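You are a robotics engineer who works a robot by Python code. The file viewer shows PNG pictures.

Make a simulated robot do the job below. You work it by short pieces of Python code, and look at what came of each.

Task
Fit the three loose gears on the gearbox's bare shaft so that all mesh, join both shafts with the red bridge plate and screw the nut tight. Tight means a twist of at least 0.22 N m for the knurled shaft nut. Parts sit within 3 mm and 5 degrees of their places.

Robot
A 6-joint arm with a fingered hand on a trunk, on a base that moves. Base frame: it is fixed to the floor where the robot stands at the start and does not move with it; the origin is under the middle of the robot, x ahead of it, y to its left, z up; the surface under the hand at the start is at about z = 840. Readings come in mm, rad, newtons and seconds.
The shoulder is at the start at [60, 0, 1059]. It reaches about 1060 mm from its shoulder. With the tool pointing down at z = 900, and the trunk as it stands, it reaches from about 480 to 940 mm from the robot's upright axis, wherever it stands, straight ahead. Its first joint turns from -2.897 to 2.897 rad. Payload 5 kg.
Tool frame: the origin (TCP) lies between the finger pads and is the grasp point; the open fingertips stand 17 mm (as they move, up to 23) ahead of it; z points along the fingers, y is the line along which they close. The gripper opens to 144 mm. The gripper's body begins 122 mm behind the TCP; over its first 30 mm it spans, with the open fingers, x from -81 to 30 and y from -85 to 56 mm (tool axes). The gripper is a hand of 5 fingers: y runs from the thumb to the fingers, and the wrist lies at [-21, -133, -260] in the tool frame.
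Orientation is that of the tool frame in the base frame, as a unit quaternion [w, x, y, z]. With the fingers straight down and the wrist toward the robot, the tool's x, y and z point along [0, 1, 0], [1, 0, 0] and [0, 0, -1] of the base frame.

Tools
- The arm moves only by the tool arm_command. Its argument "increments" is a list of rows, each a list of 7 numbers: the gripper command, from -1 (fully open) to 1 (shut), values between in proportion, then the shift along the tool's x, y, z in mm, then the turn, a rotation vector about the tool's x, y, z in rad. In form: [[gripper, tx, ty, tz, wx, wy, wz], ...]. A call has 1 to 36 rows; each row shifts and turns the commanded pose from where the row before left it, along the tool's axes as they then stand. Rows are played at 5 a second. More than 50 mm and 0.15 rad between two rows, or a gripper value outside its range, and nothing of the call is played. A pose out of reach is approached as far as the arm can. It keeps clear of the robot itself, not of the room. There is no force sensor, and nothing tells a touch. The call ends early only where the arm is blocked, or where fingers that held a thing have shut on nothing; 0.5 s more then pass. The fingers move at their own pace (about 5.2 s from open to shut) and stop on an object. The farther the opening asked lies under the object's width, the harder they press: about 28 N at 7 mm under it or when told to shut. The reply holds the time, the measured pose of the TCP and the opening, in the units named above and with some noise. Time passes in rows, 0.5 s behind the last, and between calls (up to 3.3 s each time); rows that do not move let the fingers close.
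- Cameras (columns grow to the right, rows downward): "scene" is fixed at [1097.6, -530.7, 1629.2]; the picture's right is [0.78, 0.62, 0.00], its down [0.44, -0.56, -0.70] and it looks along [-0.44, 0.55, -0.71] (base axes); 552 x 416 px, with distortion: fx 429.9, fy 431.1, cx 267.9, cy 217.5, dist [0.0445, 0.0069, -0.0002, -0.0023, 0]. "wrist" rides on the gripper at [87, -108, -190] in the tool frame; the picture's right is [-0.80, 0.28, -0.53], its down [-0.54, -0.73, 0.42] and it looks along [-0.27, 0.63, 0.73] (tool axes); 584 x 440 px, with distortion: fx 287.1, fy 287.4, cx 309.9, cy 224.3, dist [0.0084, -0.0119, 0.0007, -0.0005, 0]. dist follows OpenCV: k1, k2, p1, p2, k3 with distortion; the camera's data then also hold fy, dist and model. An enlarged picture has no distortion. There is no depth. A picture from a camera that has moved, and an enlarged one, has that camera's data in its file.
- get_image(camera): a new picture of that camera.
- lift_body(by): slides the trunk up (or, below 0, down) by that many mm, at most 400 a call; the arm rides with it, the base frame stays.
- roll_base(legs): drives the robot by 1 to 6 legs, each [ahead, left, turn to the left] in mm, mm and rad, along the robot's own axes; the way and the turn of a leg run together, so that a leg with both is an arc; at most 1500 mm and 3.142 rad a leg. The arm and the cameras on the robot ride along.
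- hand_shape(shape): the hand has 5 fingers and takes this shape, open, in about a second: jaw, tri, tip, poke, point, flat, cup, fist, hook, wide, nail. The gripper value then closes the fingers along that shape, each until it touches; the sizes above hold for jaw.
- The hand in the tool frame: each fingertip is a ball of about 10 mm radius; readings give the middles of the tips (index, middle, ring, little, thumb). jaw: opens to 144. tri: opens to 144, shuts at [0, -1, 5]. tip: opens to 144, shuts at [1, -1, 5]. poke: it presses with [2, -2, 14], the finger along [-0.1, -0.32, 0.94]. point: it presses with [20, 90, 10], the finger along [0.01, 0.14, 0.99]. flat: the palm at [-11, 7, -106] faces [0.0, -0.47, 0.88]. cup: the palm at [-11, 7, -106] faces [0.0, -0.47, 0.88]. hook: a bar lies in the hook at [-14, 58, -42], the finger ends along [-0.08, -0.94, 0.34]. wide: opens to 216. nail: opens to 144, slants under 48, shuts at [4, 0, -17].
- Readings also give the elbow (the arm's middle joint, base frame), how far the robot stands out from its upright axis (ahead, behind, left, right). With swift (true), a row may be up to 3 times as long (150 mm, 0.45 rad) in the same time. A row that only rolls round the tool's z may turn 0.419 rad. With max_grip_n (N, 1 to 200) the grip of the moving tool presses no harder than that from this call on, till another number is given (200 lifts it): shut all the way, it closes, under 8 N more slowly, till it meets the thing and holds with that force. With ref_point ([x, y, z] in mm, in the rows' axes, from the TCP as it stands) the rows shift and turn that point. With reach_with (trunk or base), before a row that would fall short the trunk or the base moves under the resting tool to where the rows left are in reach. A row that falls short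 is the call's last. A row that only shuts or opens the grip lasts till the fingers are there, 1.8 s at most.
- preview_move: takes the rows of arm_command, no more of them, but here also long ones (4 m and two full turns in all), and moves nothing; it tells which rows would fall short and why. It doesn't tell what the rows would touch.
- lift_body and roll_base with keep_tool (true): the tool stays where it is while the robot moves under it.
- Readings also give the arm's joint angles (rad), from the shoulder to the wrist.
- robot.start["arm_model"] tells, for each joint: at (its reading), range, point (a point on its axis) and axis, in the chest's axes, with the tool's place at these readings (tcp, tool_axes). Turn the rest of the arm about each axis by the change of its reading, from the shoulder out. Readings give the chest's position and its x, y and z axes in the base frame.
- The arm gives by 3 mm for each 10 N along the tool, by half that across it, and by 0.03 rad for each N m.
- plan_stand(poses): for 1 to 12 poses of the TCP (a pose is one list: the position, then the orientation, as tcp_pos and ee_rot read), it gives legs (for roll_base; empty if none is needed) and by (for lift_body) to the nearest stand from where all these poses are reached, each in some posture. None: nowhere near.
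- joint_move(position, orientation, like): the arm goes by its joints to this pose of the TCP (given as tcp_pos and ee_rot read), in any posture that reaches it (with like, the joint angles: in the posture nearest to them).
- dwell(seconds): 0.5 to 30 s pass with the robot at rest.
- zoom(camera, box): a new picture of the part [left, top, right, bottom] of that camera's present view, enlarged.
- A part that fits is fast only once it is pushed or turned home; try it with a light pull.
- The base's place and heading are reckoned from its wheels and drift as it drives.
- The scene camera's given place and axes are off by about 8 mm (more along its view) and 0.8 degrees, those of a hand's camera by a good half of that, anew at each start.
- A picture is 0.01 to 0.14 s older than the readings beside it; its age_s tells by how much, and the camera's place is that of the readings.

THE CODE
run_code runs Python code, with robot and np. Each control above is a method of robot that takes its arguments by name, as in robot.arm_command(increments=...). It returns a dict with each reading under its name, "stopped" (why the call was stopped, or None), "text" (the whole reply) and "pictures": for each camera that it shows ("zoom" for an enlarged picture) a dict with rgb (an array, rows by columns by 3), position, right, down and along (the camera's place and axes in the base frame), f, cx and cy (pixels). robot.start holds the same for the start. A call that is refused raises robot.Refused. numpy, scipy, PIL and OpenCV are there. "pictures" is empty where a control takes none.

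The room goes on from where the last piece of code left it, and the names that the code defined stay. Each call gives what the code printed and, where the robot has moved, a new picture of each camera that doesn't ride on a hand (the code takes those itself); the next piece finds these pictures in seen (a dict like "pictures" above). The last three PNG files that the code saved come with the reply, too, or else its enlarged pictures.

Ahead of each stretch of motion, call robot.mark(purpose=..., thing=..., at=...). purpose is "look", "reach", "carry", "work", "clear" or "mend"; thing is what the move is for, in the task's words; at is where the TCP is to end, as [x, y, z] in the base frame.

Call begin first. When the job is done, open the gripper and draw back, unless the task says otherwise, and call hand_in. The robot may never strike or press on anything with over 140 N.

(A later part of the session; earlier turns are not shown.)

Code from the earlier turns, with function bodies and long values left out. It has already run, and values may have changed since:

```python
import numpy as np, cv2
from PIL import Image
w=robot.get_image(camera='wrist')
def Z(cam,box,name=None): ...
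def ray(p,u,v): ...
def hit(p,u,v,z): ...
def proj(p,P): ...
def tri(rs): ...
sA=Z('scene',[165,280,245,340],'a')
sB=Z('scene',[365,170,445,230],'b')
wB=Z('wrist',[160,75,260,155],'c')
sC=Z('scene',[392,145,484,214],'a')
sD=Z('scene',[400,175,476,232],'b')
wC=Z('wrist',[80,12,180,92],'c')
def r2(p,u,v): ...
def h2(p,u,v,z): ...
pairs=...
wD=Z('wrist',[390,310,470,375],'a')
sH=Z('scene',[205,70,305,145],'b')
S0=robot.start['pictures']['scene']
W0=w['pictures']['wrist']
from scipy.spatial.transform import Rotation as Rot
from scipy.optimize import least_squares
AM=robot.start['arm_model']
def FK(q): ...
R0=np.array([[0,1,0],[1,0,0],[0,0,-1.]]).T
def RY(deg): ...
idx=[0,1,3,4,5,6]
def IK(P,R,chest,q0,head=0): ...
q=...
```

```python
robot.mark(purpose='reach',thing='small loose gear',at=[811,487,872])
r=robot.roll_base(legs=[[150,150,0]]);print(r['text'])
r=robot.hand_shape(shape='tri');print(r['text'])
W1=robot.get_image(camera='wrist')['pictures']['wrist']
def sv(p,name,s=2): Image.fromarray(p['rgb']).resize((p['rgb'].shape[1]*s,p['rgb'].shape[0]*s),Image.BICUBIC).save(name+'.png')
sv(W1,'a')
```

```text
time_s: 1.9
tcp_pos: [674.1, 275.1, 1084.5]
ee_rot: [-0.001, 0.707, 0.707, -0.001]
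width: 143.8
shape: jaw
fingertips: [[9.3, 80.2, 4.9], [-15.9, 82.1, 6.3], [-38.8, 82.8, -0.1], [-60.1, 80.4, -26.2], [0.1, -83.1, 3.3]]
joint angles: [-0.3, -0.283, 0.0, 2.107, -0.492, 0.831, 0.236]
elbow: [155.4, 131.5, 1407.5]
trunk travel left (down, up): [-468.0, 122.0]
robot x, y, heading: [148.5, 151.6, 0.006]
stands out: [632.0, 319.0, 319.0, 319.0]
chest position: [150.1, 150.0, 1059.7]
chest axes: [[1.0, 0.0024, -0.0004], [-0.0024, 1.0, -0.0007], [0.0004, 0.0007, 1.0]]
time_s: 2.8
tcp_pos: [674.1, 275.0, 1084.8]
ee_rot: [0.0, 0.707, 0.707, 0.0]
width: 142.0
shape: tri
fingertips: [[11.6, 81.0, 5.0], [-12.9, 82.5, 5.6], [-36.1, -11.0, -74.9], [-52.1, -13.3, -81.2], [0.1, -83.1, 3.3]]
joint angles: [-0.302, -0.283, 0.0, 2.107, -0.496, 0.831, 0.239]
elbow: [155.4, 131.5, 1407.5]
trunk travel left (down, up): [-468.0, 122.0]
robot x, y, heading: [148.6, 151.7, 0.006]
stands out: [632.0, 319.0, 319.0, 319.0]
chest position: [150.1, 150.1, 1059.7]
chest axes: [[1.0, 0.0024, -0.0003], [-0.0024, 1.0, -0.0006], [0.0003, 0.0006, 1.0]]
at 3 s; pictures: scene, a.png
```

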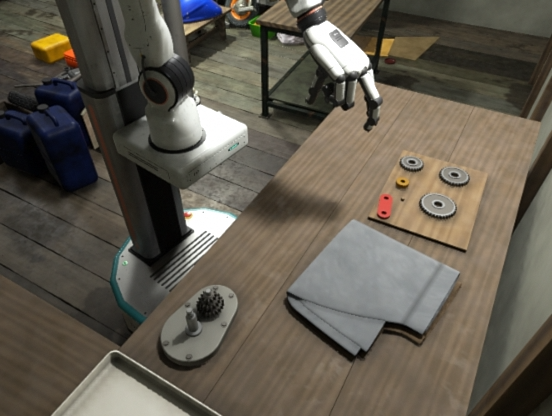

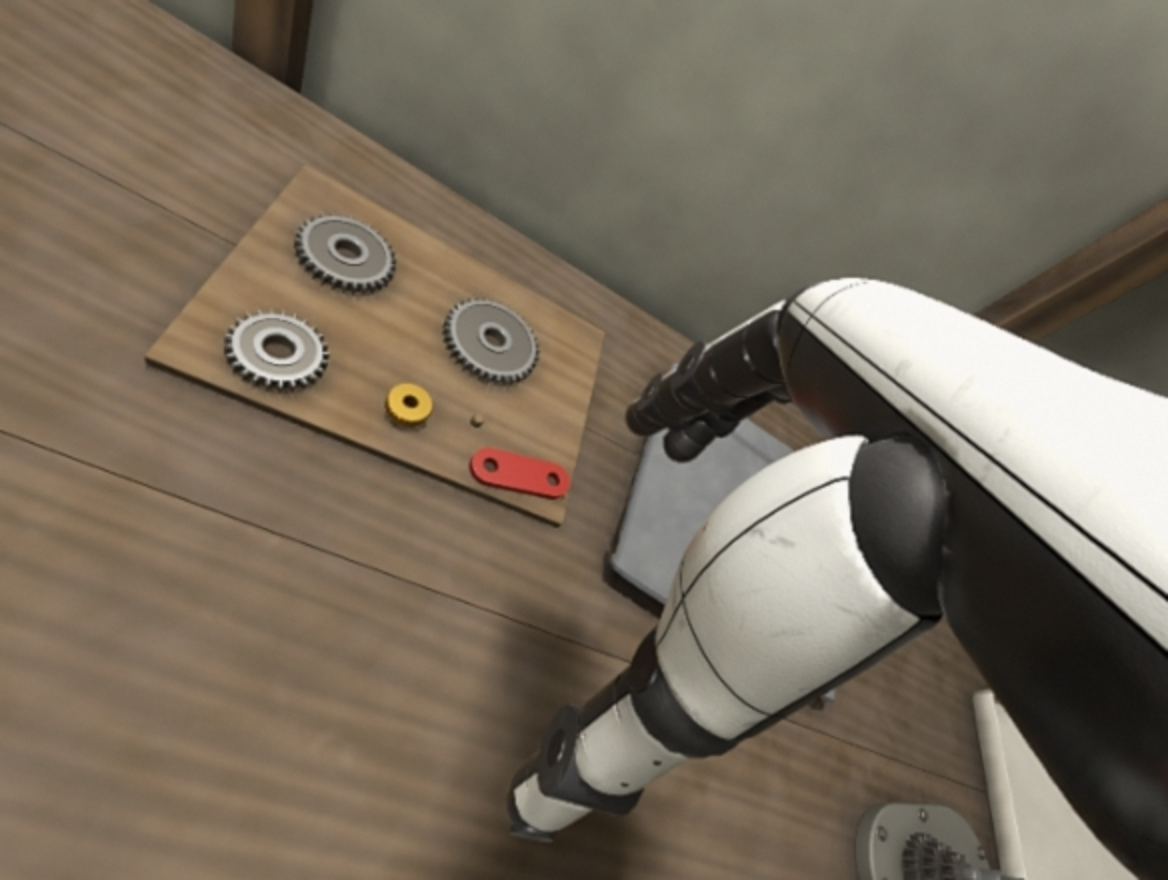

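```python
from scipy.ndimage import map_coordinates, gaussian_filter
from PIL import ImageDraw
def snap(cam,full,P,half):
    uv=proj(full,P)[0];d=(np.array(P)-full['position'])@full['along']
    H,Wd=full['rgb'].shape[:2]
    hh=max(half*full['f']/d,H/12.);hw=hh*Wd/H
    l=np.clip(uv[0]-hw,0,Wd-2*hw);t=np.clip(uv[1]-hh,0,H-2*hh)
    return Z(cam,[l,t,l+2*hw,t+2*hh])
def circ(C,r,th): return np.array(C,float)+r*np.stack([np.cos(th),np.sin(th),0*th],1)
def hits(p,uv,z):
    d=((uv[:,0:1]-p['cx'])/p['f'])*p['right']+((uv[:,1:2]-p['cy'])/p['f'])*p['down']+p['along']
    return p['position']+d*((z-p['position'][2])/d[:,2:3])
def gray(p,s=.8): return gaussian_filter(p['rgb'].astype(float).mean(2),s)
def samp(g,uv): return map_coordinates(g,[uv[:,1],uv[:,0]],order=1,mode='nearest')
def fitcirc(p,C,r,pol,search=8,arc=(0,360),band=.8,fixr=False):
    # pol=+1: brighter inside
    g=np.log(gray(p)+20);th=np.radians(np.linspace(*arc,90,endpoint=False));C=np.array(C,float)
    if search:
        best=(-1e9,)
        for dx in np.arange(-search,search+.01,.4):
            for dy in np.arange(-search,search+.01,.4):
                c=C+[dx,dy,0];t=th[::2]
                s=np.clip(pol*(samp(g,proj(p,circ(c,r-.6,t)))-samp(g,proj(p,circ(c,r+.6,t)))),-.3,.3).mean()
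                if s>best[0]:best=(s,c)
        C=best[1]
    for it in range(3):
        rr=r+np.linspace(-band,band,41)
        prof=np.stack([samp(gray(p),proj(p,circ(C,x,th))) for x in rr],1) if False else None
        gg=gray(p);prof=np.stack([samp(gg,proj(p,circ(C,x,th))) for x in rr],1)
        gr=-pol*np.gradient(prof,axis=1);gr=np.clip(gr-.5*gr.max(1,keepdims=True),0,None)
        ok=gr.sum(1)>1e-6;re=(gr*rr).sum(1)[ok]/gr.sum(1)[ok]
        pts=C[:2]+re[:,None]*np.stack([np.cos(th[ok]),np.sin(th[ok])],1)
        s=least_squares(lambda x:np.linalg.norm(pts-x[:2],axis=1)-(r if fixr else x[2]),[C[0],C[1],r],loss='cauchy',f_scale=.08)
        C=np.r_[s.x[:2],C[2]];r=r if fixr else s.x[2]
    return C,r,np.median(abs(s.fun))
def overlay(p,curves,s=2):
    im=Image.fromarray(p['rgb']).resize((p['rgb'].shape[1]*s,p['rgb'].shape[0]*s),Image.BICUBIC);d=ImageDraw.Draw(im)
    for c in curves:
        for u,v in (proj(p,c)+.5)*s-.5: d.rectangle([u-.5,v-.5,u+.5,v+.5],fill=(0,255,0))
    return im
TH=np.radians(np.arange(0,360,6.))
def sheet(ims,name,n=3):
    w_=max(i.size[0] for i in ims);h_=max(i.size[1] for i in ims)
    o=Image.new('RGB',(w_*min(n,len(ims)),h_*((len(ims)+n-1)//n)))
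    for k,i in enumerate(ims):o.paste(i,((k%n)*w_,(k//n)*h_))
    o.save(name+'.png')
F={'small':([811.4,486.6,869],15.9,1),'med':([927.5,505.4,869],15.9,1),'big':([939.7,367.3,869],15.9,1),'nut':([829.2,391.1,871.5],6.3,-1),'h1':([823.4,311.5,864.5],6.5,-1),'h2':([844.7,258.5,864.5],6.5,-1)}
OBS=[] # (view, name, pic, uv, radius/height ratio)
def observe(view,name,p,search=8,**k):
    C,r_,pol=F[name];C,r_,e=fitcirc(p,C,r_,pol,search,**k)
    print(view,name,C,round(r_,2),round(e,3));OBS.append((view,name,p,proj(p,C)[0],r_/(p['position'][2]-C[2])))
    return overlay(p,[circ(C,r_,TH)],1)
sheet([observe('W1',n,snap('wrist',W1,F[n][0],40)) for n in F],'a')
sheet([observe('S',n,snap('scene',S0,F[n][0],40)) for n in F],'b')
sheet([observe('W0',n,p) for n,p in (('small',wC),('med',wC),('nut',wB),('h1',wB),('h2',wB))],'c')
```

```text
W1 small [809.09 486.57 869.  ] 15.88 0.038
W1 med [924.78 505.16 869.  ] 15.93 0.048
W1 big [937.97 367.34 869.  ] 15.98 0.055
W1 nut [827.31 391.57 871.5 ] 6.25 0.013
W1 h1 [821.79 312.1  864.5 ] 6.67 0.017
W1 h2 [843.29 259.16 864.5 ] 6.65 0.025
S small [811.3  489.13 869.  ] 16.01 0.038
S med [927.47 508.54 869.  ] 16.04 0.056
S big [939.69 369.5  869.  ] 16.05 0.042
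S nut [829.42 392.87 871.5 ] 6.19 0.027
S h1 [823.64 312.49 864.5 ] 6.53 0.038
S h2 [844.86 259.24 864.5 ] 6.56 0.034
W0 small [809.9  484.69 869.  ] 15.85 0.061
W0 med [925.6  503.25 869.  ] 15.9 0.09
W0 nut [828.09 390.06 871.5 ] 6.2 0.019
W0 h1 [822.55 310.82 864.5 ] 6.57 0.03
W0 h2 [844.08 257.99 864.5 ] 6.56 0.034
at 3 s; pictures: a.png, b.png, c.png
```

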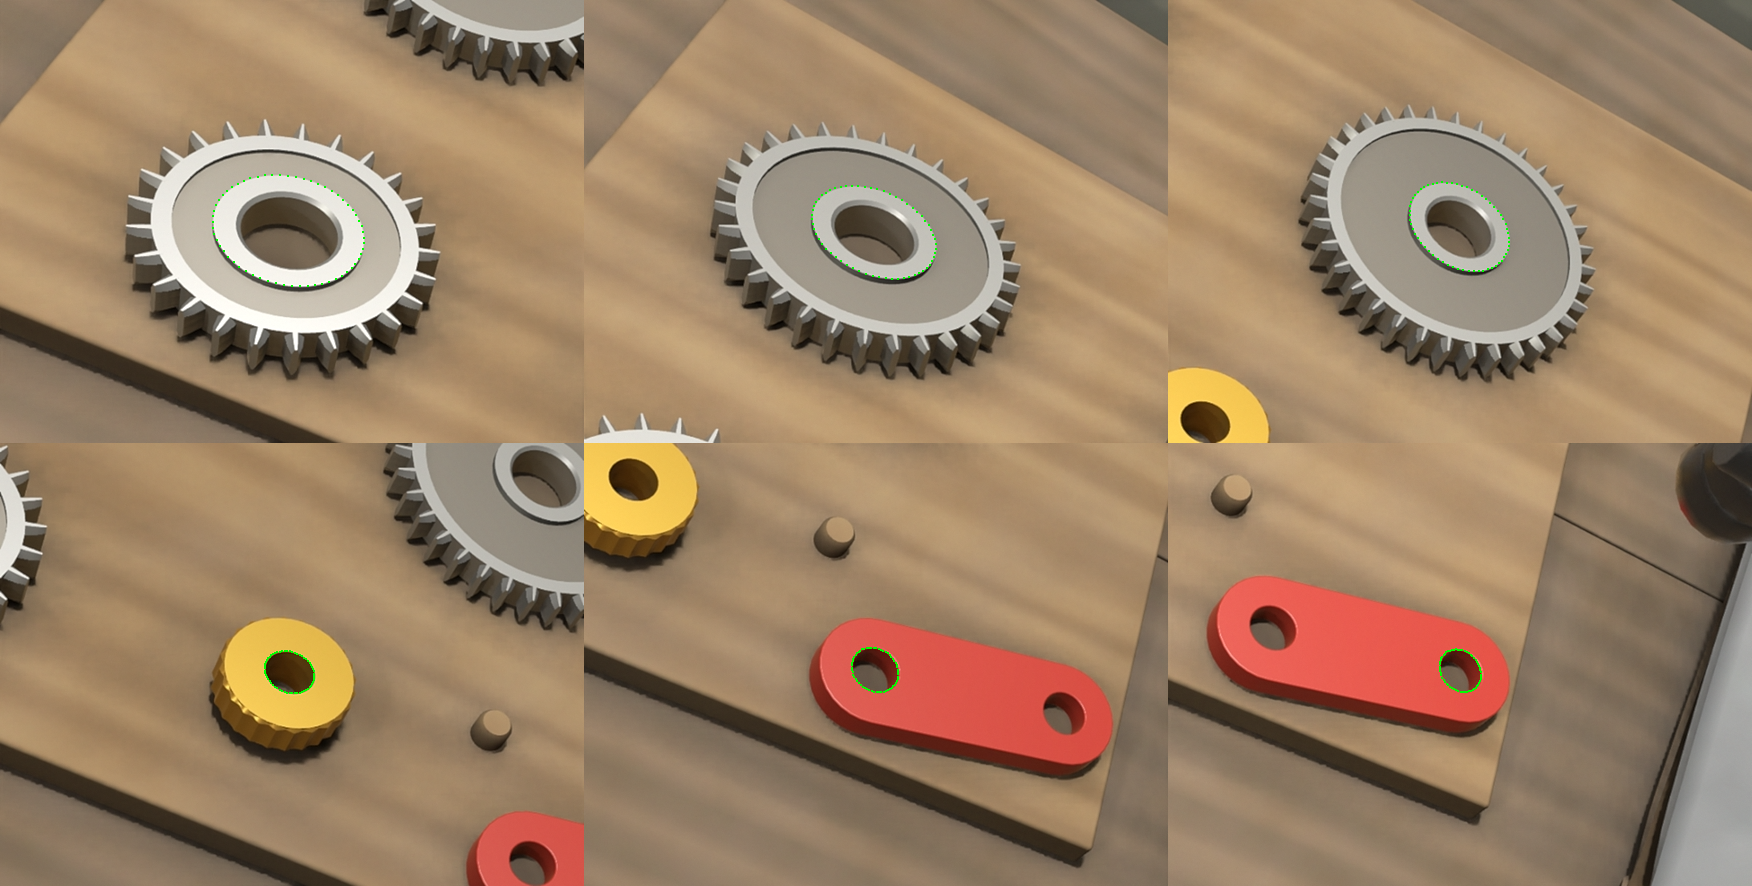

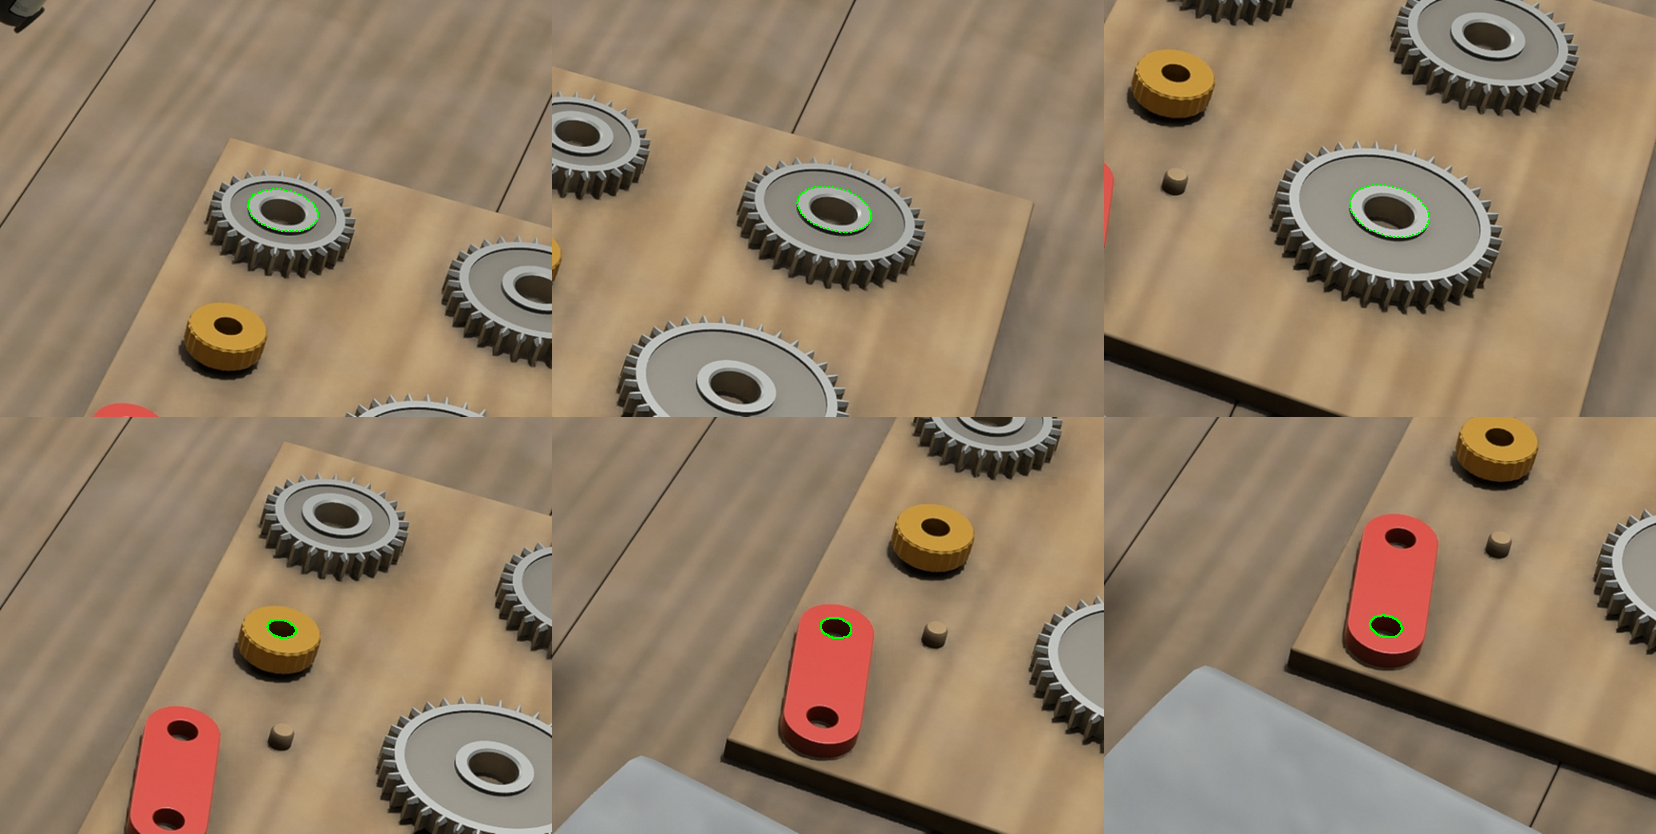

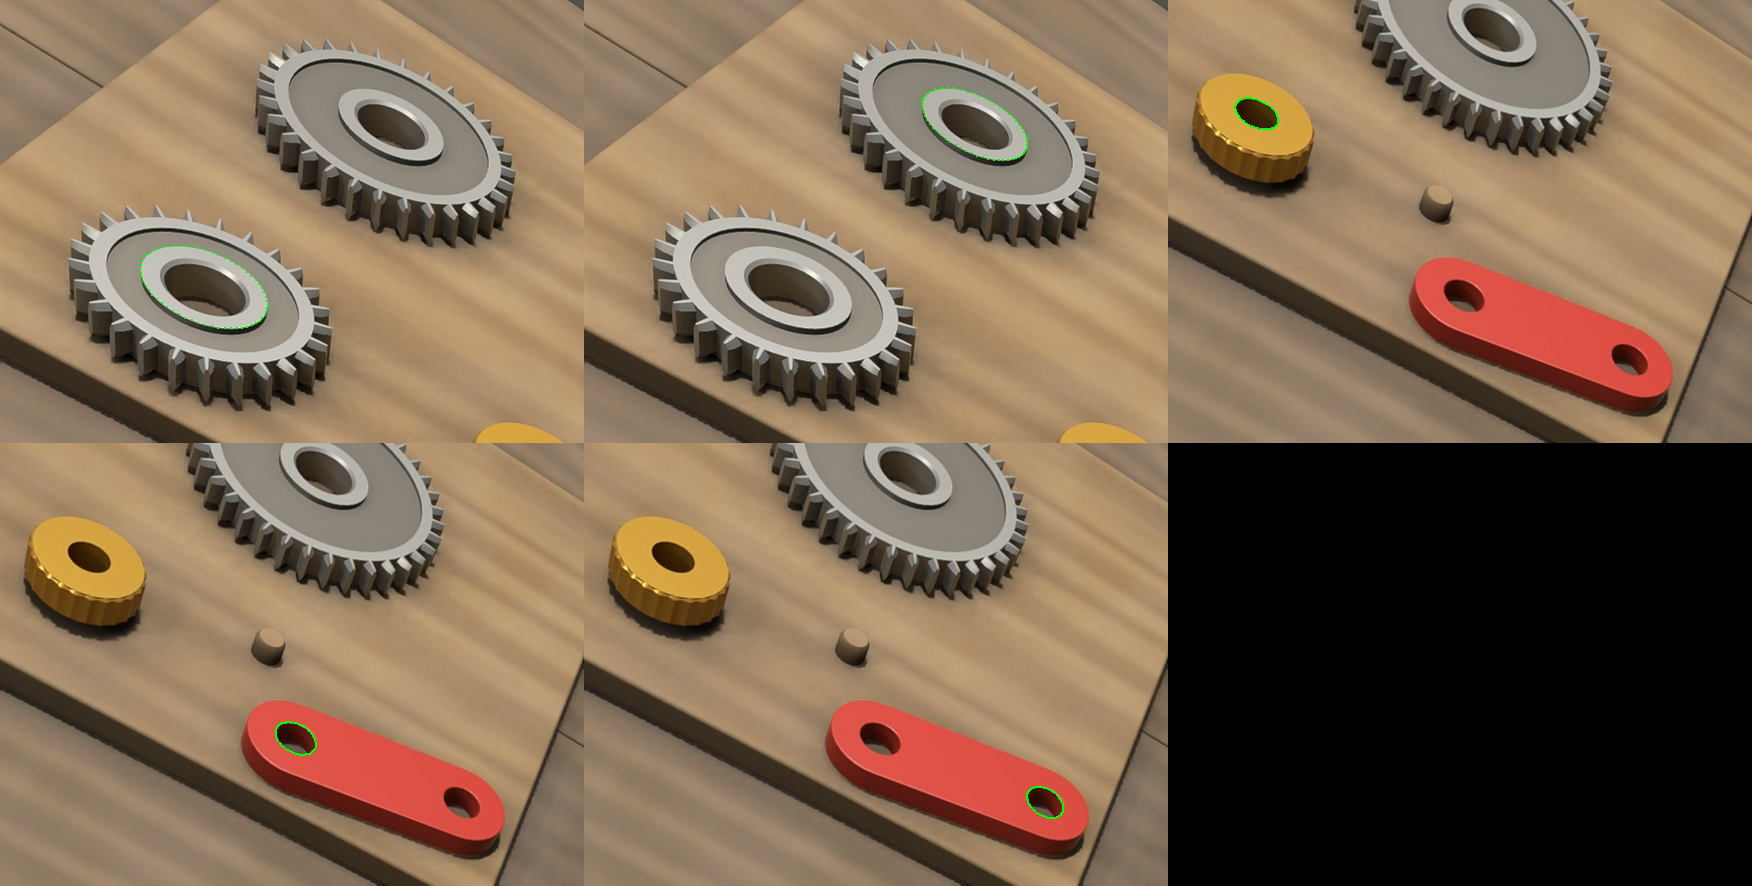

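```python
def teeth(p,C,r1,r2,arc=(0,360),N=None):
    th=np.radians(np.arange(*arc,.25));g=gray(p,.6)
    s=np.mean([samp(g,proj(p,circ(C,x,th))) for x in np.linspace(r1,r2,5)],0);s=s-gaussian_filter(s,40,mode='reflect')
    s=np.clip(s,0,None)**2
    ns=[N] if N else range(10,45)
    a={n:(s*np.exp(1j*n*th)).sum()/s.sum() for n in ns};n=max(a,key=lambda k:abs(a[k]))
    return n,np.degrees(np.angle(a[n]))/n%(360/n),abs(a[n])
def topview(p,C,half,s=8):
    a=np.arange(-half*s,half*s)/s;X,Y=np.meshgrid(a,-a)
    P=np.stack([X.ravel()+C[0],Y.ravel()+C[1],0*X.ravel()+C[2]],1);uv=proj(p,P).astype(np.float32).reshape(*X.shape,2)
    return Image.fromarray(cv2.remap(p['rgb'],uv[...,0],uv[...,1],cv2.INTER_CUBIC))
ims=[]
for o,R_ in zip(OBS[:3],(33.2,39.6,45.8)):
    p=o[2];C=hit(p,*o[3],869)
    Ci,ri,e=fitcirc(p,C-[0,0,1],R_-8.9,-1,2,band=1.2)
    print(o[1],C,Ci,ri,e,teeth(p,Ci,R_-4,R_-1.5))
    ims.append(topview(p,Ci,50,6))
sheet(ims,'a')
p=wC;C=hit(p,*OBS[12][3],869)
overlay(p,[circ(C-[0,0,1],33,TH),circ(C-[0,0,13],33,TH),circ(C-[0,0,14],10.3,TH)]).save('b.png')
```

```text
small [809.09 486.58 869.  ] [809.16 486.6  868.  ] 24.103650722894862 0.052093391466192074 (25, np.float64(0.8911689290530731), np.float64(0.9504417111447435))
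med [924.79 505.18 869.  ] [924.9  505.17 868.  ] 30.407976120041077 0.07626670208656527 (30, np.float64(4.6109382072470115), np.float64(0.7728285411188167))
big [937.98 367.36 869.  ] [938.11 367.32 868.  ] 36.727332277623326 0.07688854433427394 (35, np.float64(6.567703108135542), np.float64(0.7119773726391574))
at 3 s; pictures: a.png, b.png
```

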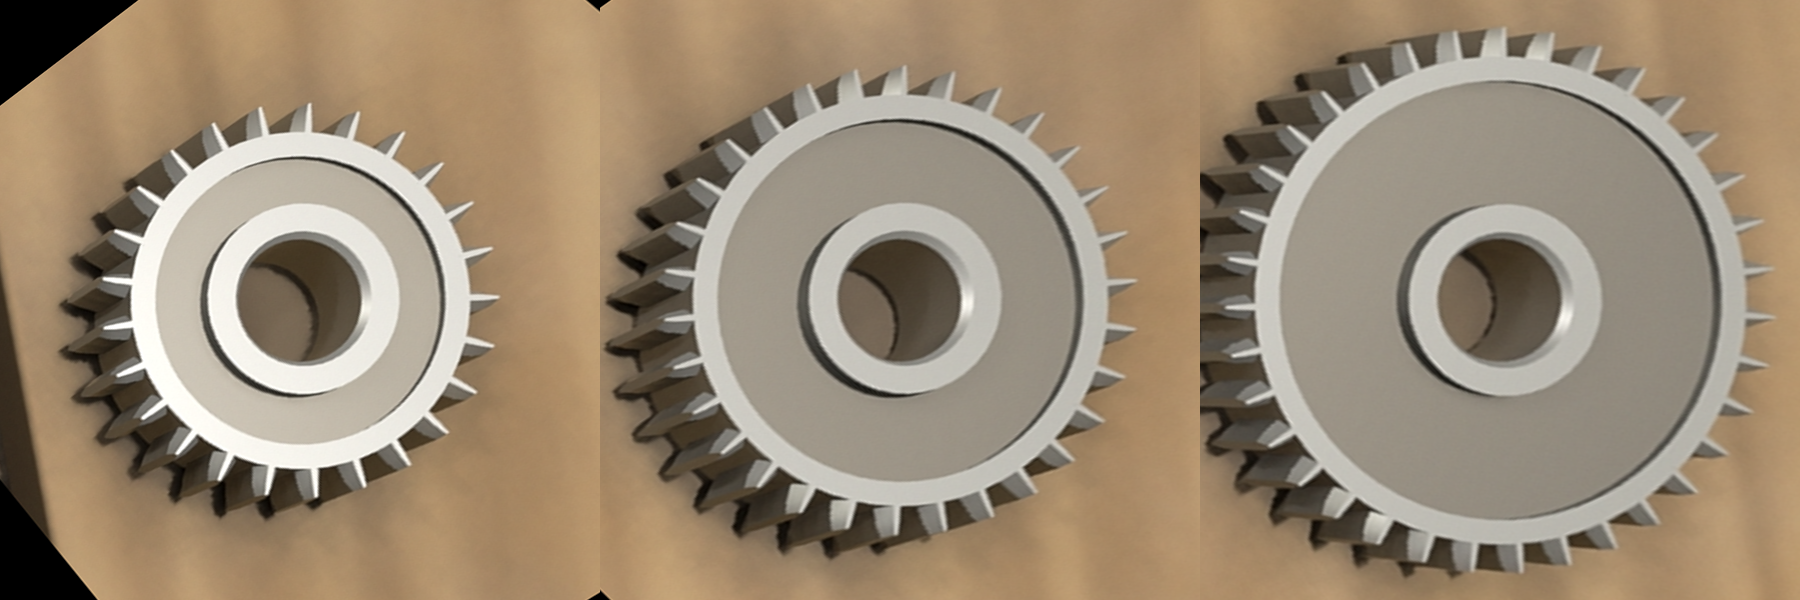

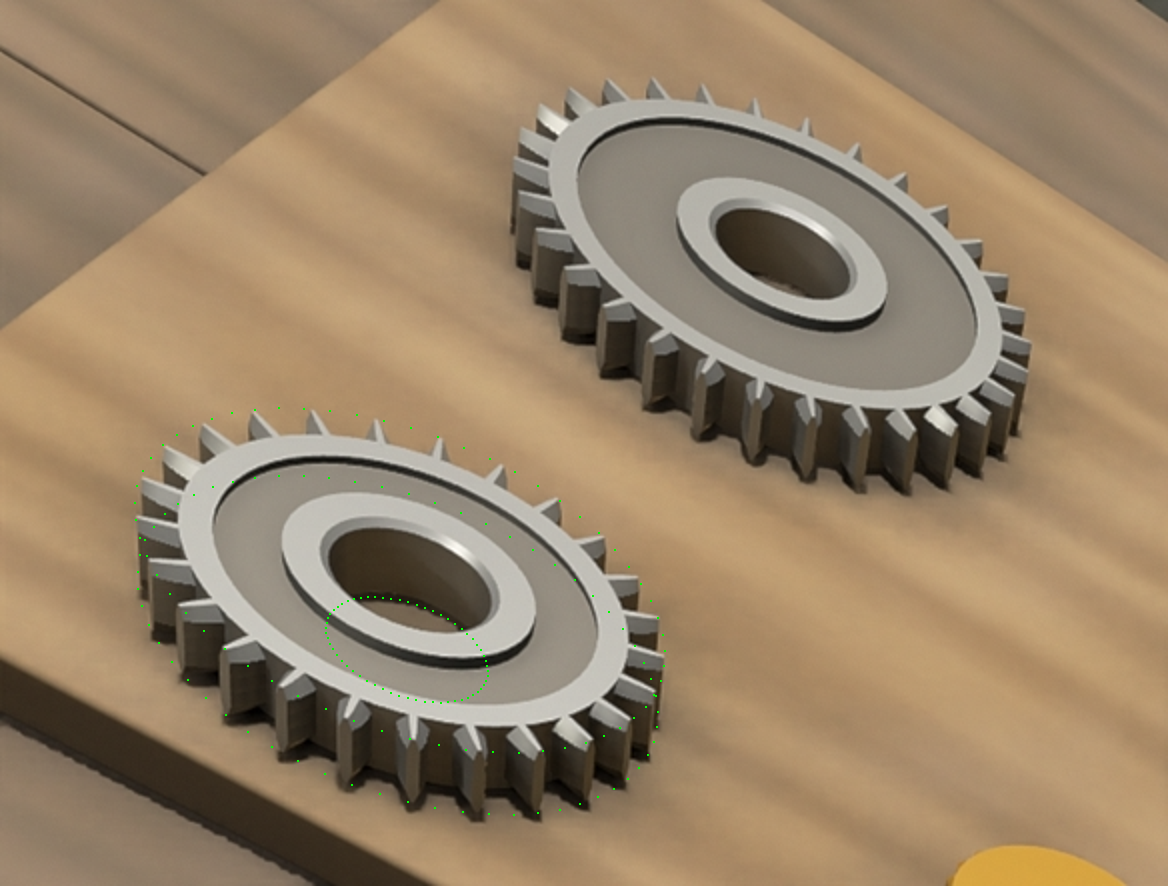

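```python
def q2R(q): return Rot.from_quat([q[1],q[2],q[3],q[0]]).as_matrix()
CMD={'p':np.array([674.1,275.05,1084.65]),'R':RY(0.05),'g':-1.}
def G(wd): return float(np.clip(1-wd/72.,-1,1))
def mkrows(poses):
    p,R=CMD['p'],CMD['R'];rows=[]
    for P,Rn,g in poses:
        rows.append([float(g)]+[float(x) for x in R.T@(np.array(P)-p)]+[float(x) for x in Rot.from_matrix(R.T@Rn).as_rotvec()]);p,R=np.array(P,float),Rn
    return rows
LOG=[]
def play(poses,**k):
    global r
    r=robot.arm_command(increments=mkrows(poses),**k)
    CMD['p'],CMD['R'],CMD['g']=np.array(poses[-1][0],float),poses[-1][1],poses[-1][2]
    LOG.append((dict(CMD),r))
    print('stopped',r['stopped'],'t',r['time_s'],'tcp',r['tcp_pos'],'err',np.array(r['tcp_pos'])-CMD['p'],'rot err deg',np.degrees(Rot.from_matrix(q2R(r['ee_rot'])@CMD['R'].T).as_rotvec()),'w',r['width'])
    print(' tips',[r['fingertips'][i] for i in (0,1,4)],'q',r['joint angles'],'chest',r['chest position'])
    return r
def ease(n):
    t=np.arange(1,n+1)/n;return t*t*(3-2*t)
def slerp(Ra,Rb,s): return Rot.from_rotvec(Rot.from_matrix(Rb@Ra.T).as_rotvec()*s).as_matrix()@Ra
def bez(pts,n,R=None,g=None,lin=False):
    # Bezier curve from the commanded pose through control points, eased along its length
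    pts=np.array([CMD['p']]+list(pts),float);t=np.linspace(0,1,400)[:,None,None];c=np.repeat(pts[None],400,0)
    while c.shape[1]>1:c=c[:,:-1]*(1-t)+c[:,1:]*t
    c=c[:,0];L=np.r_[0,np.cumsum(np.linalg.norm(np.diff(c,axis=0),axis=1))]+np.linspace(0,1e-9,400)
    R=CMD['R'] if R is None else R;g=CMD['g'] if g is None else g
    ss=np.arange(1,n+1)/n if lin else ease(n)
    return [(np.array([np.interp(s*L[-1],L,c[:,i]) for i in range(3)]),slerp(CMD['R'],R,s),g) for s in ss]
ps=bez([[809.5,487,1000],[809.5,487,912]],12,RY(15.3),G(86))
print(robot.preview_move(increments=mkrows(ps))['text'])
play(ps)
W2=robot.get_image(camera='wrist')['pictures']['wrist'];sv(W2,'a')
```

```text
every row is in reach
fingertips at the last pose, as now bent (base frame): [[883.0, 519.0, 907.0], [891.0, 495.0, 906.0], [808.0, 448.0, 987.0], [809.0, 432.0, 993.0], [728.0, 464.0, 909.0]]
stopped None t 6.4 tcp [807.6, 486.3, 911.5] err [-1.9 -0.7 -0.5] rot err deg [-0.18  0.14  0.07] w 85.2
 tips [[12.4, 53.6, 6.2], [-13.1, 53.0, 6.0], [0.2, -53.8, 3.5]] q [-0.531, 0.436, 0.0, 1.709, -0.532, 0.463, 0.482] chest [151.2, 150.2, 1059.4]
at 6 s; pictures: scene, a.png
```

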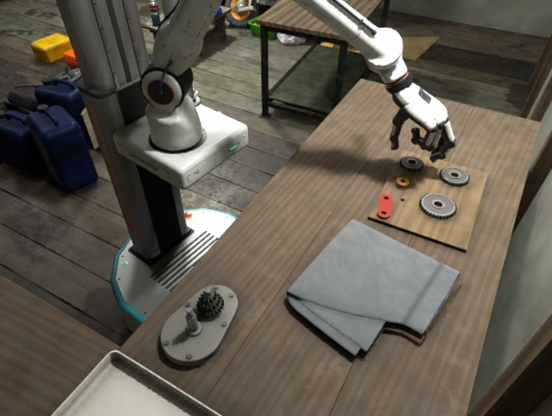

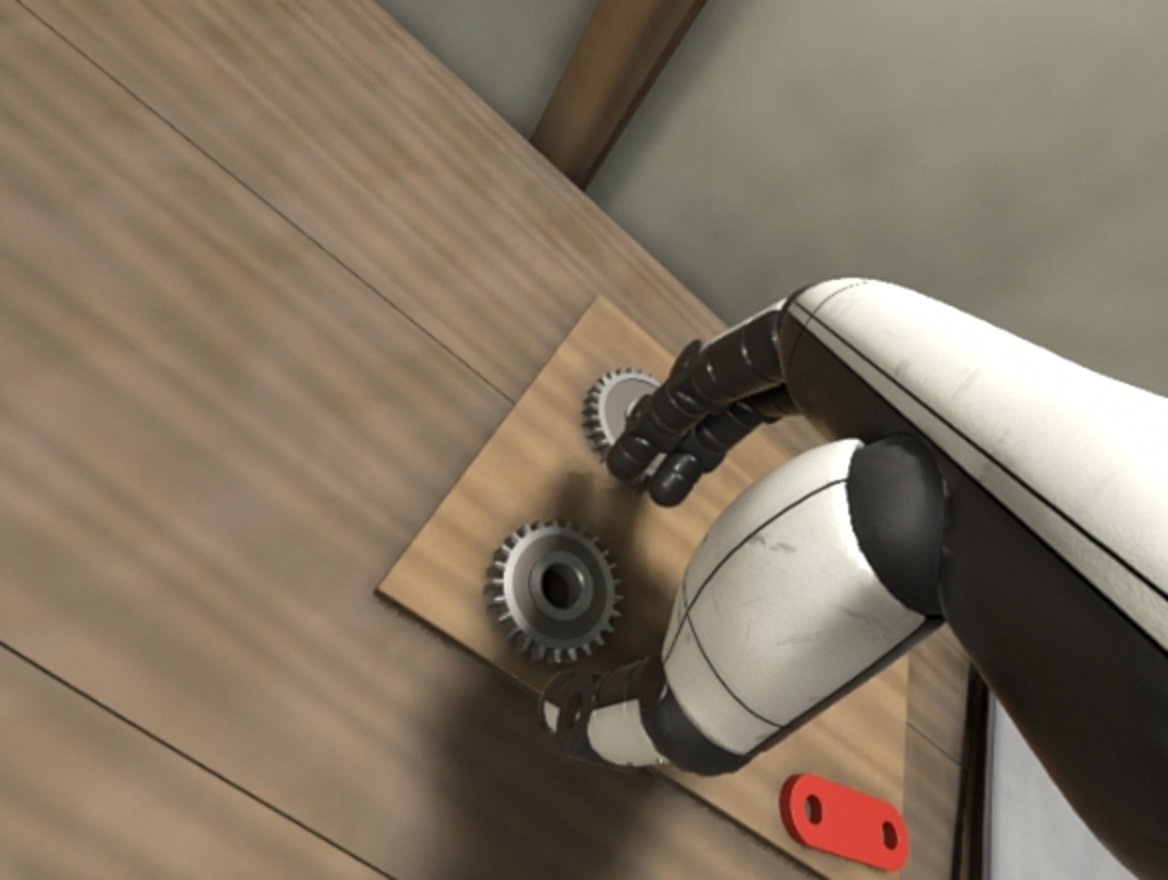

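```python
sheet([observe('W2',n,snap('wrist',W2,F[n][0],40)) for n in ('small','h1','h2')],'a')
def tipsW(r): return np.array(r['tcp_pos'])+np.array(r['fingertips'])@q2R(r['ee_rot']).T
def ball(p,C,rad=10):
    d=C-p['position'];d/=np.linalg.norm(d);a=np.cross(d,[0,0,1]);a/=np.linalg.norm(a);b=np.cross(d,a)
    return C+rad*(np.cos(TH)[:,None]*a+np.sin(TH)[:,None]*b)
wT=snap('wrist',W2,r['tcp_pos'],75);sT=snap('scene',S0,np.array(r['tcp_pos'])-[0,0,20],60)
overlay(wT,[ball(wT,c) for c in tipsW(r)[[0,1,4]]]).save('b.png')
overlay(sT,[ball(sT,c) for c in tipsW(r)[[0,1,4]]]).save('c.png')
g_=robot.get_image(camera='wrist');print(g_.keys(),g_['text'])
print(q2R(r['ee_rot']).T@(W2['position']-r['tcp_pos']),W2['position'],wT['position'])
```

```text
W2 small [810.91 489.4  869.  ] 15.94 0.038
W2 h1 [823.73 314.02 864.5 ] 6.63 0.02
W2 h2 [845.39 260.25 864.5 ] 6.62 0.031
dict_keys(['stopped', 'text', 'taken', 'pictures']) taken
[  85.41 -108.93 -191.06] [ 680.4  540.4 1102.7] [ 680.4  540.4 1102.7]
at 6 s; pictures: a.png, b.png, c.png
```

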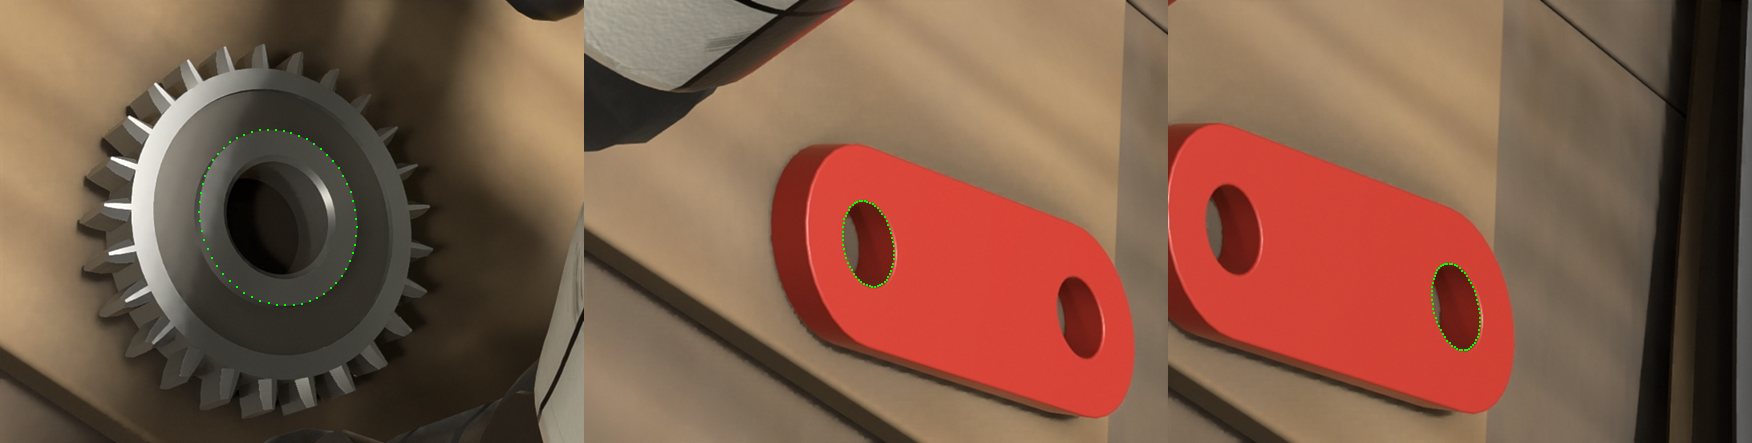

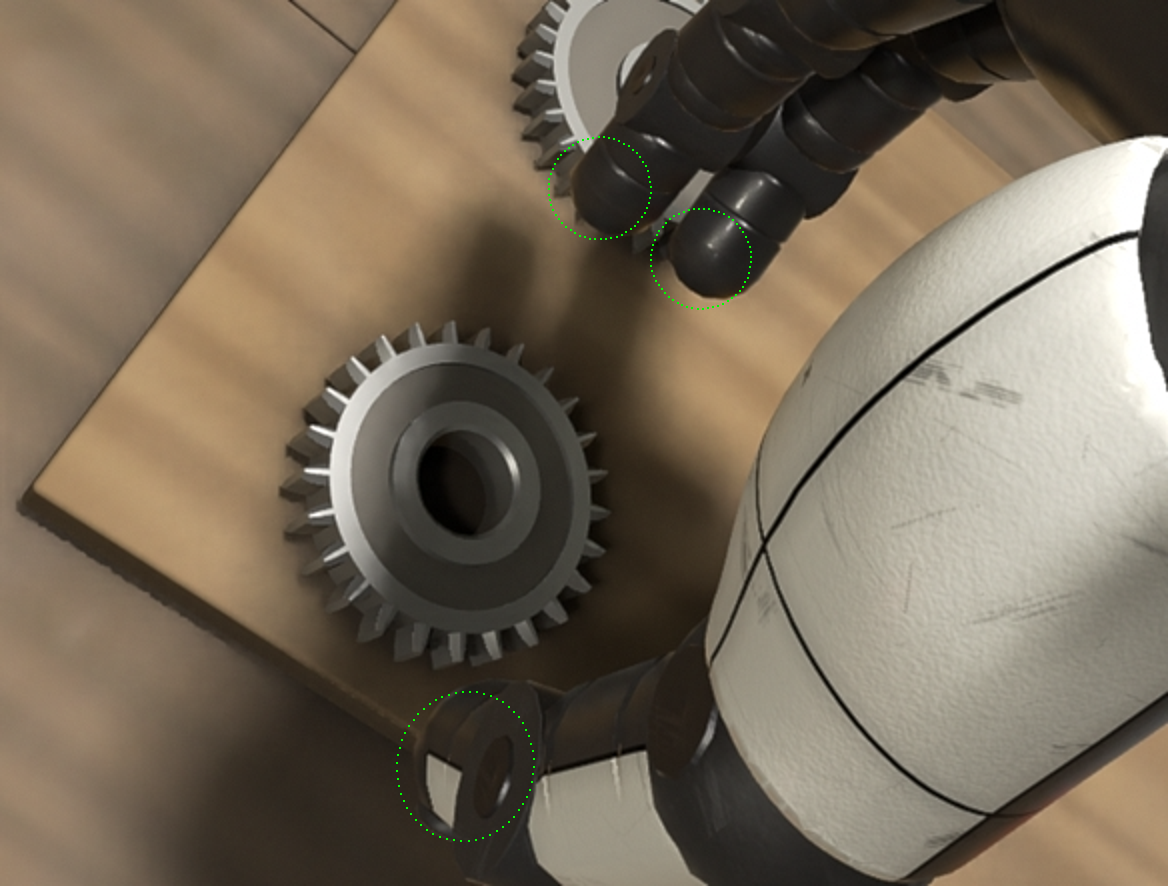

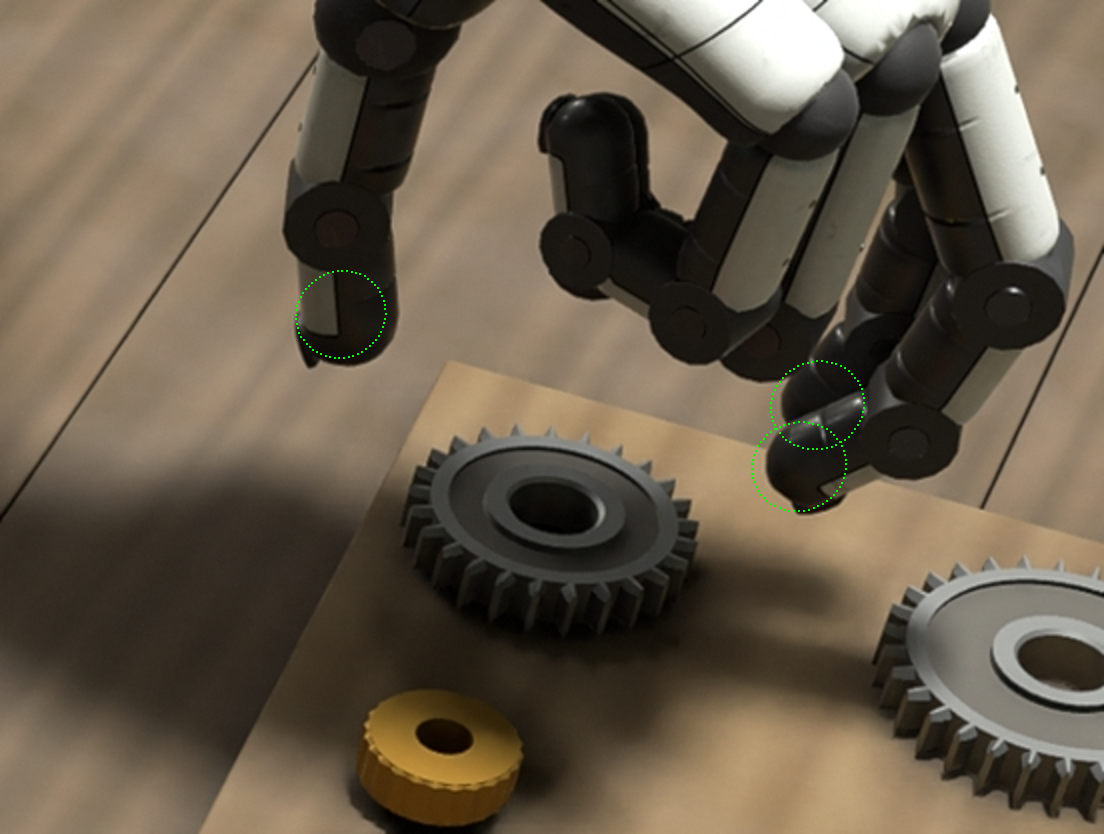

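```python
def camR(p): return np.array([p['right'],p['down'],p['along']]).T
np.set_printoptions(precision=4)
for p,t,q in ((W0,[523.3,122.6,1084.7],[-0.001,0.708,0.707,0]),(W1,[674.1,275,1084.8],[0,.707,.707,0]),(W2,r['tcp_pos'],r['ee_rot'])):
    R=q2R(q);print(R.T@(p['position']-t),(R.T@camR(p)).T.ravel(),p['age_s'])
for o in OBS: print(o[0],o[2]['position'],o[2]['along'],o[2]['age_s'])
p=robot.get_image(camera='wrist')['pictures']['wrist'];print(p['position'],p['along'])
print(r['text'])
print(robot.preview_move(increments=[[G(86),0,0,0,0,0,0]]))
np.set_printoptions(precision=2)
print(tipsW(r))
```

```text
[  89.2156 -106.8924 -188.3232] [-0.7948  0.2851 -0.5357 -0.5447 -0.7245  0.4225 -0.2677  0.6276  0.7311] 0.029
[  86.3 -109.2 -189. ] [-0.7952  0.2858 -0.5348 -0.5444 -0.7249  0.4221 -0.267   0.6268  0.732 ] 0.03
[  85.4085 -108.9255 -191.0621] [-0.796   0.2848 -0.5342 -0.5437 -0.7243  0.4241 -0.2662  0.6279  0.7314] 0.036
W1 [ 564.9  361.3 1273.8] [ 0.6268 -0.267  -0.732 ] 0.03
W1 [ 564.9  361.3 1273.8] [ 0.6268 -0.267  -0.732 ] 0.03
W1 [ 564.9  361.3 1273.8] [ 0.6268 -0.267  -0.732 ] 0.03
W1 [ 564.9  361.3 1273.8] [ 0.6268 -0.267  -0.732 ] 0.03
W1 [ 564.9  361.3 1273.8] [ 0.6268 -0.267  -0.732 ] 0.03
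W1 [ 564.9  361.3 1273.8] [ 0.6268 -0.267  -0.732 ] 0.03
S [1097.6 -530.7 1629.2] [-0.438   0.5515 -0.7099] 0.08
S [1097.6 -530.7 1629.2] [-0.438   0.5515 -0.7099] 0.08
S [1097.6 -530.7 1629.2] [-0.438   0.5515 -0.7099] 0.08
S [1097.6 -530.7 1629.2] [-0.438   0.5515 -0.7099] 0.08
S [1097.6 -530.7 1629.2] [-0.438   0.5515 -0.7099] 0.08
S [1097.6 -530.7 1629.2] [-0.438   0.5515 -0.7099] 0.08
W0 [ 416.8  211.7 1273.3] [ 0.6262 -0.2676 -0.7324] 0.029
W0 [ 416.8  211.7 1273.3] [ 0.6262 -0.2676 -0.7324] 0.029
W0 [ 416.8  211.7 1273.3] [ 0.6262 -0.2676 -0.7324] 0.029
W0 [ 416.8  211.7 1273.3] [ 0.6262 -0.2676 -0.7324] 0.029
W0 [ 416.8  211.7 1273.3] [ 0.6262 -0.2676 -0.7324] 0.029
W2 [ 680.4  540.4 1102.7] [ 0.6742 -0.0926 -0.7327] 0.036
W2 [ 680.4  540.4 1102.7] [ 0.6742 -0.0926 -0.7327] 0.036
W2 [ 680.4  540.4 1102.7] [ 0.6742 -0.0926 -0.7327] 0.036
[ 680.4  540.4 1102.7] [ 0.6742 -0.0926 -0.7327]
time_s: 6.4
tcp_pos: [807.6, 486.3, 911.5]
ee_rot: [0.0, 0.606, 0.795, -0.002]
width: 85.2
shape: tri
fingertips: [[12.4, 53.6, 6.2], [-13.1, 53.0, 6.0], [-34.9, -10.0, -79.5], [-51.5, -12.3, -87.8], [0.2, -53.8, 3.5]]
joint angles: [-0.531, 0.436, 0.0, 1.709, -0.532, 0.463, 0.482]
elbow: [367.9, 241.8, 1362.4]
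joints allow a turn about the tool's z of: [1.92, 0.0]
trunk travel left (down, up): [-468.0, 122.0]
robot x, y, heading: [148.6, 151.7, 0.006]
stands out: [760.0, 319.0, 405.0, 319.0]
chest position: [151.2, 150.2, 1059.4]
chest axes: [[1.0, 0.0024, -0.001], [-0.0024, 1.0, -0.0012], [0.001, 0.0012, 1.0]]
{'stopped': None, 'text': 'every row is in reach\nfingertips at the last pose, as now bent (base frame): [[856.0, 511.0, 906.0], [862.0, 488.0, 906.0], [808.0, 449.0, 991.0], [810.0, 433.0, 1000.0], [756.0, 471.0, 908.0]]', 'every row is in reach': '', 'fingertips at the last pose, as now bent (base frame)': [[856.0, 511.0, 906.0], [862.0, 488.0, 906.0], [808.0, 449.0, 991.0], [810.0, 433.0, 1000.0], [756.0, 471.0, 908.0]], 'pictures': {}}
[[855.98 512.44 905.1 ]
 [862.16 487.69 905.36]
 [807.4  450.25 991.12]
 [809.6  433.66 999.46]
 [755.66 472.23 908.17]]
at 6 s; pictures: scene
```

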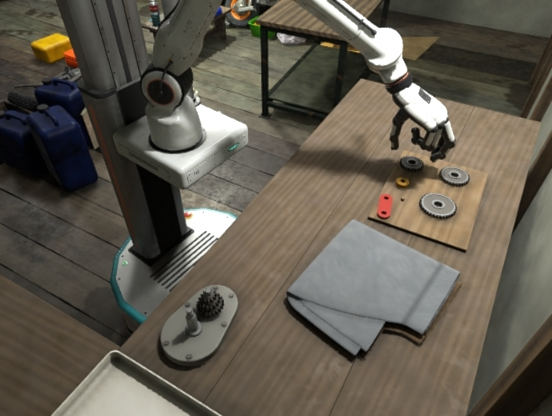

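```python
TC=np.array([87.,-108.2,-189.7])
RC=Rot.from_matrix(np.array([[-0.7953,0.2852,-0.5349],[-0.5443,-0.7246,0.4229],[-0.267,0.6274,0.7315]]).T).as_matrix()
CMD['p']=np.array([808.2,485.8,912.0])   # commanded pose as the preview tells it
VIEW={'W0':(W0,np.array([523.3,122.6,1084.7])),'W1':(W1,np.array([673.4,274.4,1084.7])),'W2':(W2,np.array([807.9,486.0,911.7]))}
def nrm(p,uv): return np.array([(uv[0]-p['cx'])/p['f'],(uv[1]-p['cy'])/p['f']])
def u2(u,v): return np.array([(u+.5)/2-.5,(v+.5)/2-.5])
ft=np.array(r['fingertips'])
TIPOBS=[('W2','W2',ft[0],nrm(wT,u2(616,190))),('W2','W2',ft[1],nrm(wT,u2(714,254))),('S','W2',ft[4],nrm(sT,u2(349,318))),('S','W2',ft[1],nrm(sT,u2(806,465))),('S','W2',ft[0],nrm(sT,u2(820,402))),
 ('S','W0',np.array([0.1,-83.1,3.3]),nrm(sH,u2(200,400)))]
OBS.append(('S','shaft',sA,u2(336,414),None));OBS.append(('W0','shaft',wD,u2(941,214),None))
F['shaft']=([704.5,-271.4,933],5,1)
def BA(verbose=True):
    global CAL
    names=sorted({o[1] for o in OBS});vs=list(VIEW)
    def unpack(x):
        d={'mt':x[0:3],'mr':x[3:6],'st':x[6:9],'sr':x[9:12]};k=12;tool={};cam={}
        Rm=Rot.from_rotvec(d['mr']/1000).as_matrix()@RC
        for v in vs:
            p,t=VIEW[v];Rt=Rot.from_rotvec(x[k+3:k+6]/1000).as_matrix()@Rot.from_matrix(camR(p)@RC.T).as_matrix();T=t+x[k:k+3];k+=6
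            tool[v]=(T,Rt);cam[v]=(T+Rt@(TC+d['mt']),Rt@Rm)
        cam['S']=(S0['position']+d['st'],Rot.from_rotvec(d['sr']/1000).as_matrix()@camR(S0))
        d['pts']={n:np.array(F[n][0])+x[k+3*i:k+3*i+3] for i,n in enumerate(names)};d['tool']=tool;d['cam']=cam;d['Rm']=Rm
        return d
    def res(x,show=False):
        d=unpack(x);e=[d['mt']/3,d['mr']/6,d['st']/8,d['sr']/12]
        for i,v in enumerate(vs):
            k=12+6*i;T,Rt=d['tool'][v];s=2.5 if v=='W0' else 1
            e+=[x[k:k+3]/(.8*s),x[k+3:k+6]/(1.5*s),(T+Rt@TC-VIEW[v][0]['position'])/(1.3*s)]
        for v,n,p,uv,_ in OBS:
            c=d['cam'][v][1].T@(d['pts'][n]-d['cam'][v][0]);ee=(c[:2]/c[2]-nrm(p,uv))*c[2];e.append(ee/(.12 if _ else .3))
            if show and np.abs(ee).max()>.2:print(v,n,ee)
        for v,tv,ftp,xy in TIPOBS:
            T,Rt=d['tool'][tv];c=d['cam'][v][1].T@(T+Rt@ftp-d['cam'][v][0]);ee=(c[:2]/c[2]-xy)*c[2];e.append(ee/.8)
            if show:print('tip',v,tv,ee)
        P=d['pts'];e.append(np.array([P['small'][2]-P['med'][2],P['small'][2]-P['big'][2],P['h1'][2]-P['h2'][2]])/.05)
        return np.concatenate(e)
    s=least_squares(res,np.zeros(12+6*len(vs)+3*len(names)));CAL=unpack(s.x)
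    if verbose:
        res(s.x,True);print('cost',s.cost,{k:CAL[k] for k in('mt','mr','st','sr')})
        for v in vs:print(v,CAL['tool'][v][0],CAL['tool'][v][0]-VIEW[v][1])
        for n in names:print(n,CAL['pts'][n])
    return s
s=BA()
print(CAL['pts']['small']-CAL['tool']['W2'][0],np.linalg.norm(CAL['pts']['h1']-CAL['pts']['h2']))
```

```text
tip W2 W2 [-0.17 -0.57]
tip W2 W2 [0.4  0.56]
tip S W2 [-0.79 -0.66]
tip S W2 [-0.31  0.05]
tip S W2 [0.76 0.43]
tip S W0 [0.35 0.17]
cost 6.069577507136259 {'mt': array([ 0.15, -1.6 , -1.66]), 'mr': array([3.38, 6.81, 1.38]), 'st': array([ 4.46, -0.36, -1.08]), 'sr': array([-0.73,  6.02,  0.96])}
W0 [ 522.7   123.91 1084.6 ] [-0.6   1.31 -0.1 ]
W1 [ 673.39  274.43 1084.69] [-0.01  0.03 -0.01]
W2 [807.77 485.54 911.79] [-0.13 -0.46  0.09]
big [938.43 369.96 866.92]
h1 [821.7  314.39 861.66]
h2 [843.05 260.92 861.66]
med [926.08 509.22 866.92]
nut [827.56 394.59 869.01]
shaft [ 701.42 -271.27  929.68]
small [809.41 490.64 866.92]
[  1.64   5.1  -44.87] 57.57372800706605
at 6 s; pictures: none, as the robot has not moved
```

```python
def RX(deg): return Rot.from_euler('x',deg,degrees=True).as_matrix()
robot.mark(purpose='reach',thing='small loose gear',at=[809.8,490.9,869])
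play(bez([[809.8,490.9,897],[809.8,490.9,874]],6,RY(15.3)@RX(-1.3),G(78)))
W3=robot.get_image(camera='wrist')['pictures']['wrist']
VIEW['W3']=(W3,(CMD['p']+r['tcp_pos'])/2)
for n in CAL['pts']: F[n]=(CAL['pts'][n],)+F[n][1:]
observe('W3','small',snap('wrist',W3,F['small'][0],40))
def calp(p,v):
    q=dict(p);T,R=CAL['cam'][v];q.update(position=T,right=R[:,0],down=R[:,1],along=R[:,2]);return q
BA(False)
wT=snap('wrist',W3,r['tcp_pos'],55);sT=snap('scene',S0,np.array(r['tcp_pos']),40)
overlay(calp(wT,'W3'),[ball(wT,c) for c in tipsW(r)[[0,1,4]]]).save('b.png')
overlay(calp(sT,'S'),[ball(sT,c) for c in tipsW(r)[[0,1,4]]],3).save('c.png');sv(W3,'a')
print(CAL['pts']['small'],CAL['tool']['W3'][0])
```

```text
stopped None t 7.8 tcp [809.2, 491.5, 874.8] err [-0.6  0.6  0.8] rot err deg [-0.12  0.22  0.23] w 77.8
 tips [[11.6, 49.3, 5.6], [-11.8, 49.0, 5.6], [-1.0, -49.3, 3.6]] q [-0.539, 0.489, 0.0, 1.74, -0.661, 0.363, 0.674] chest [151.3, 150.3, 1059.4]
W3 small [807.95 490.58 866.92] 15.91 0.033
[809.19 490.75 866.76] [808.89 491.07 874.38]
at 8 s; pictures: scene, b.png, c.png, a.png
```

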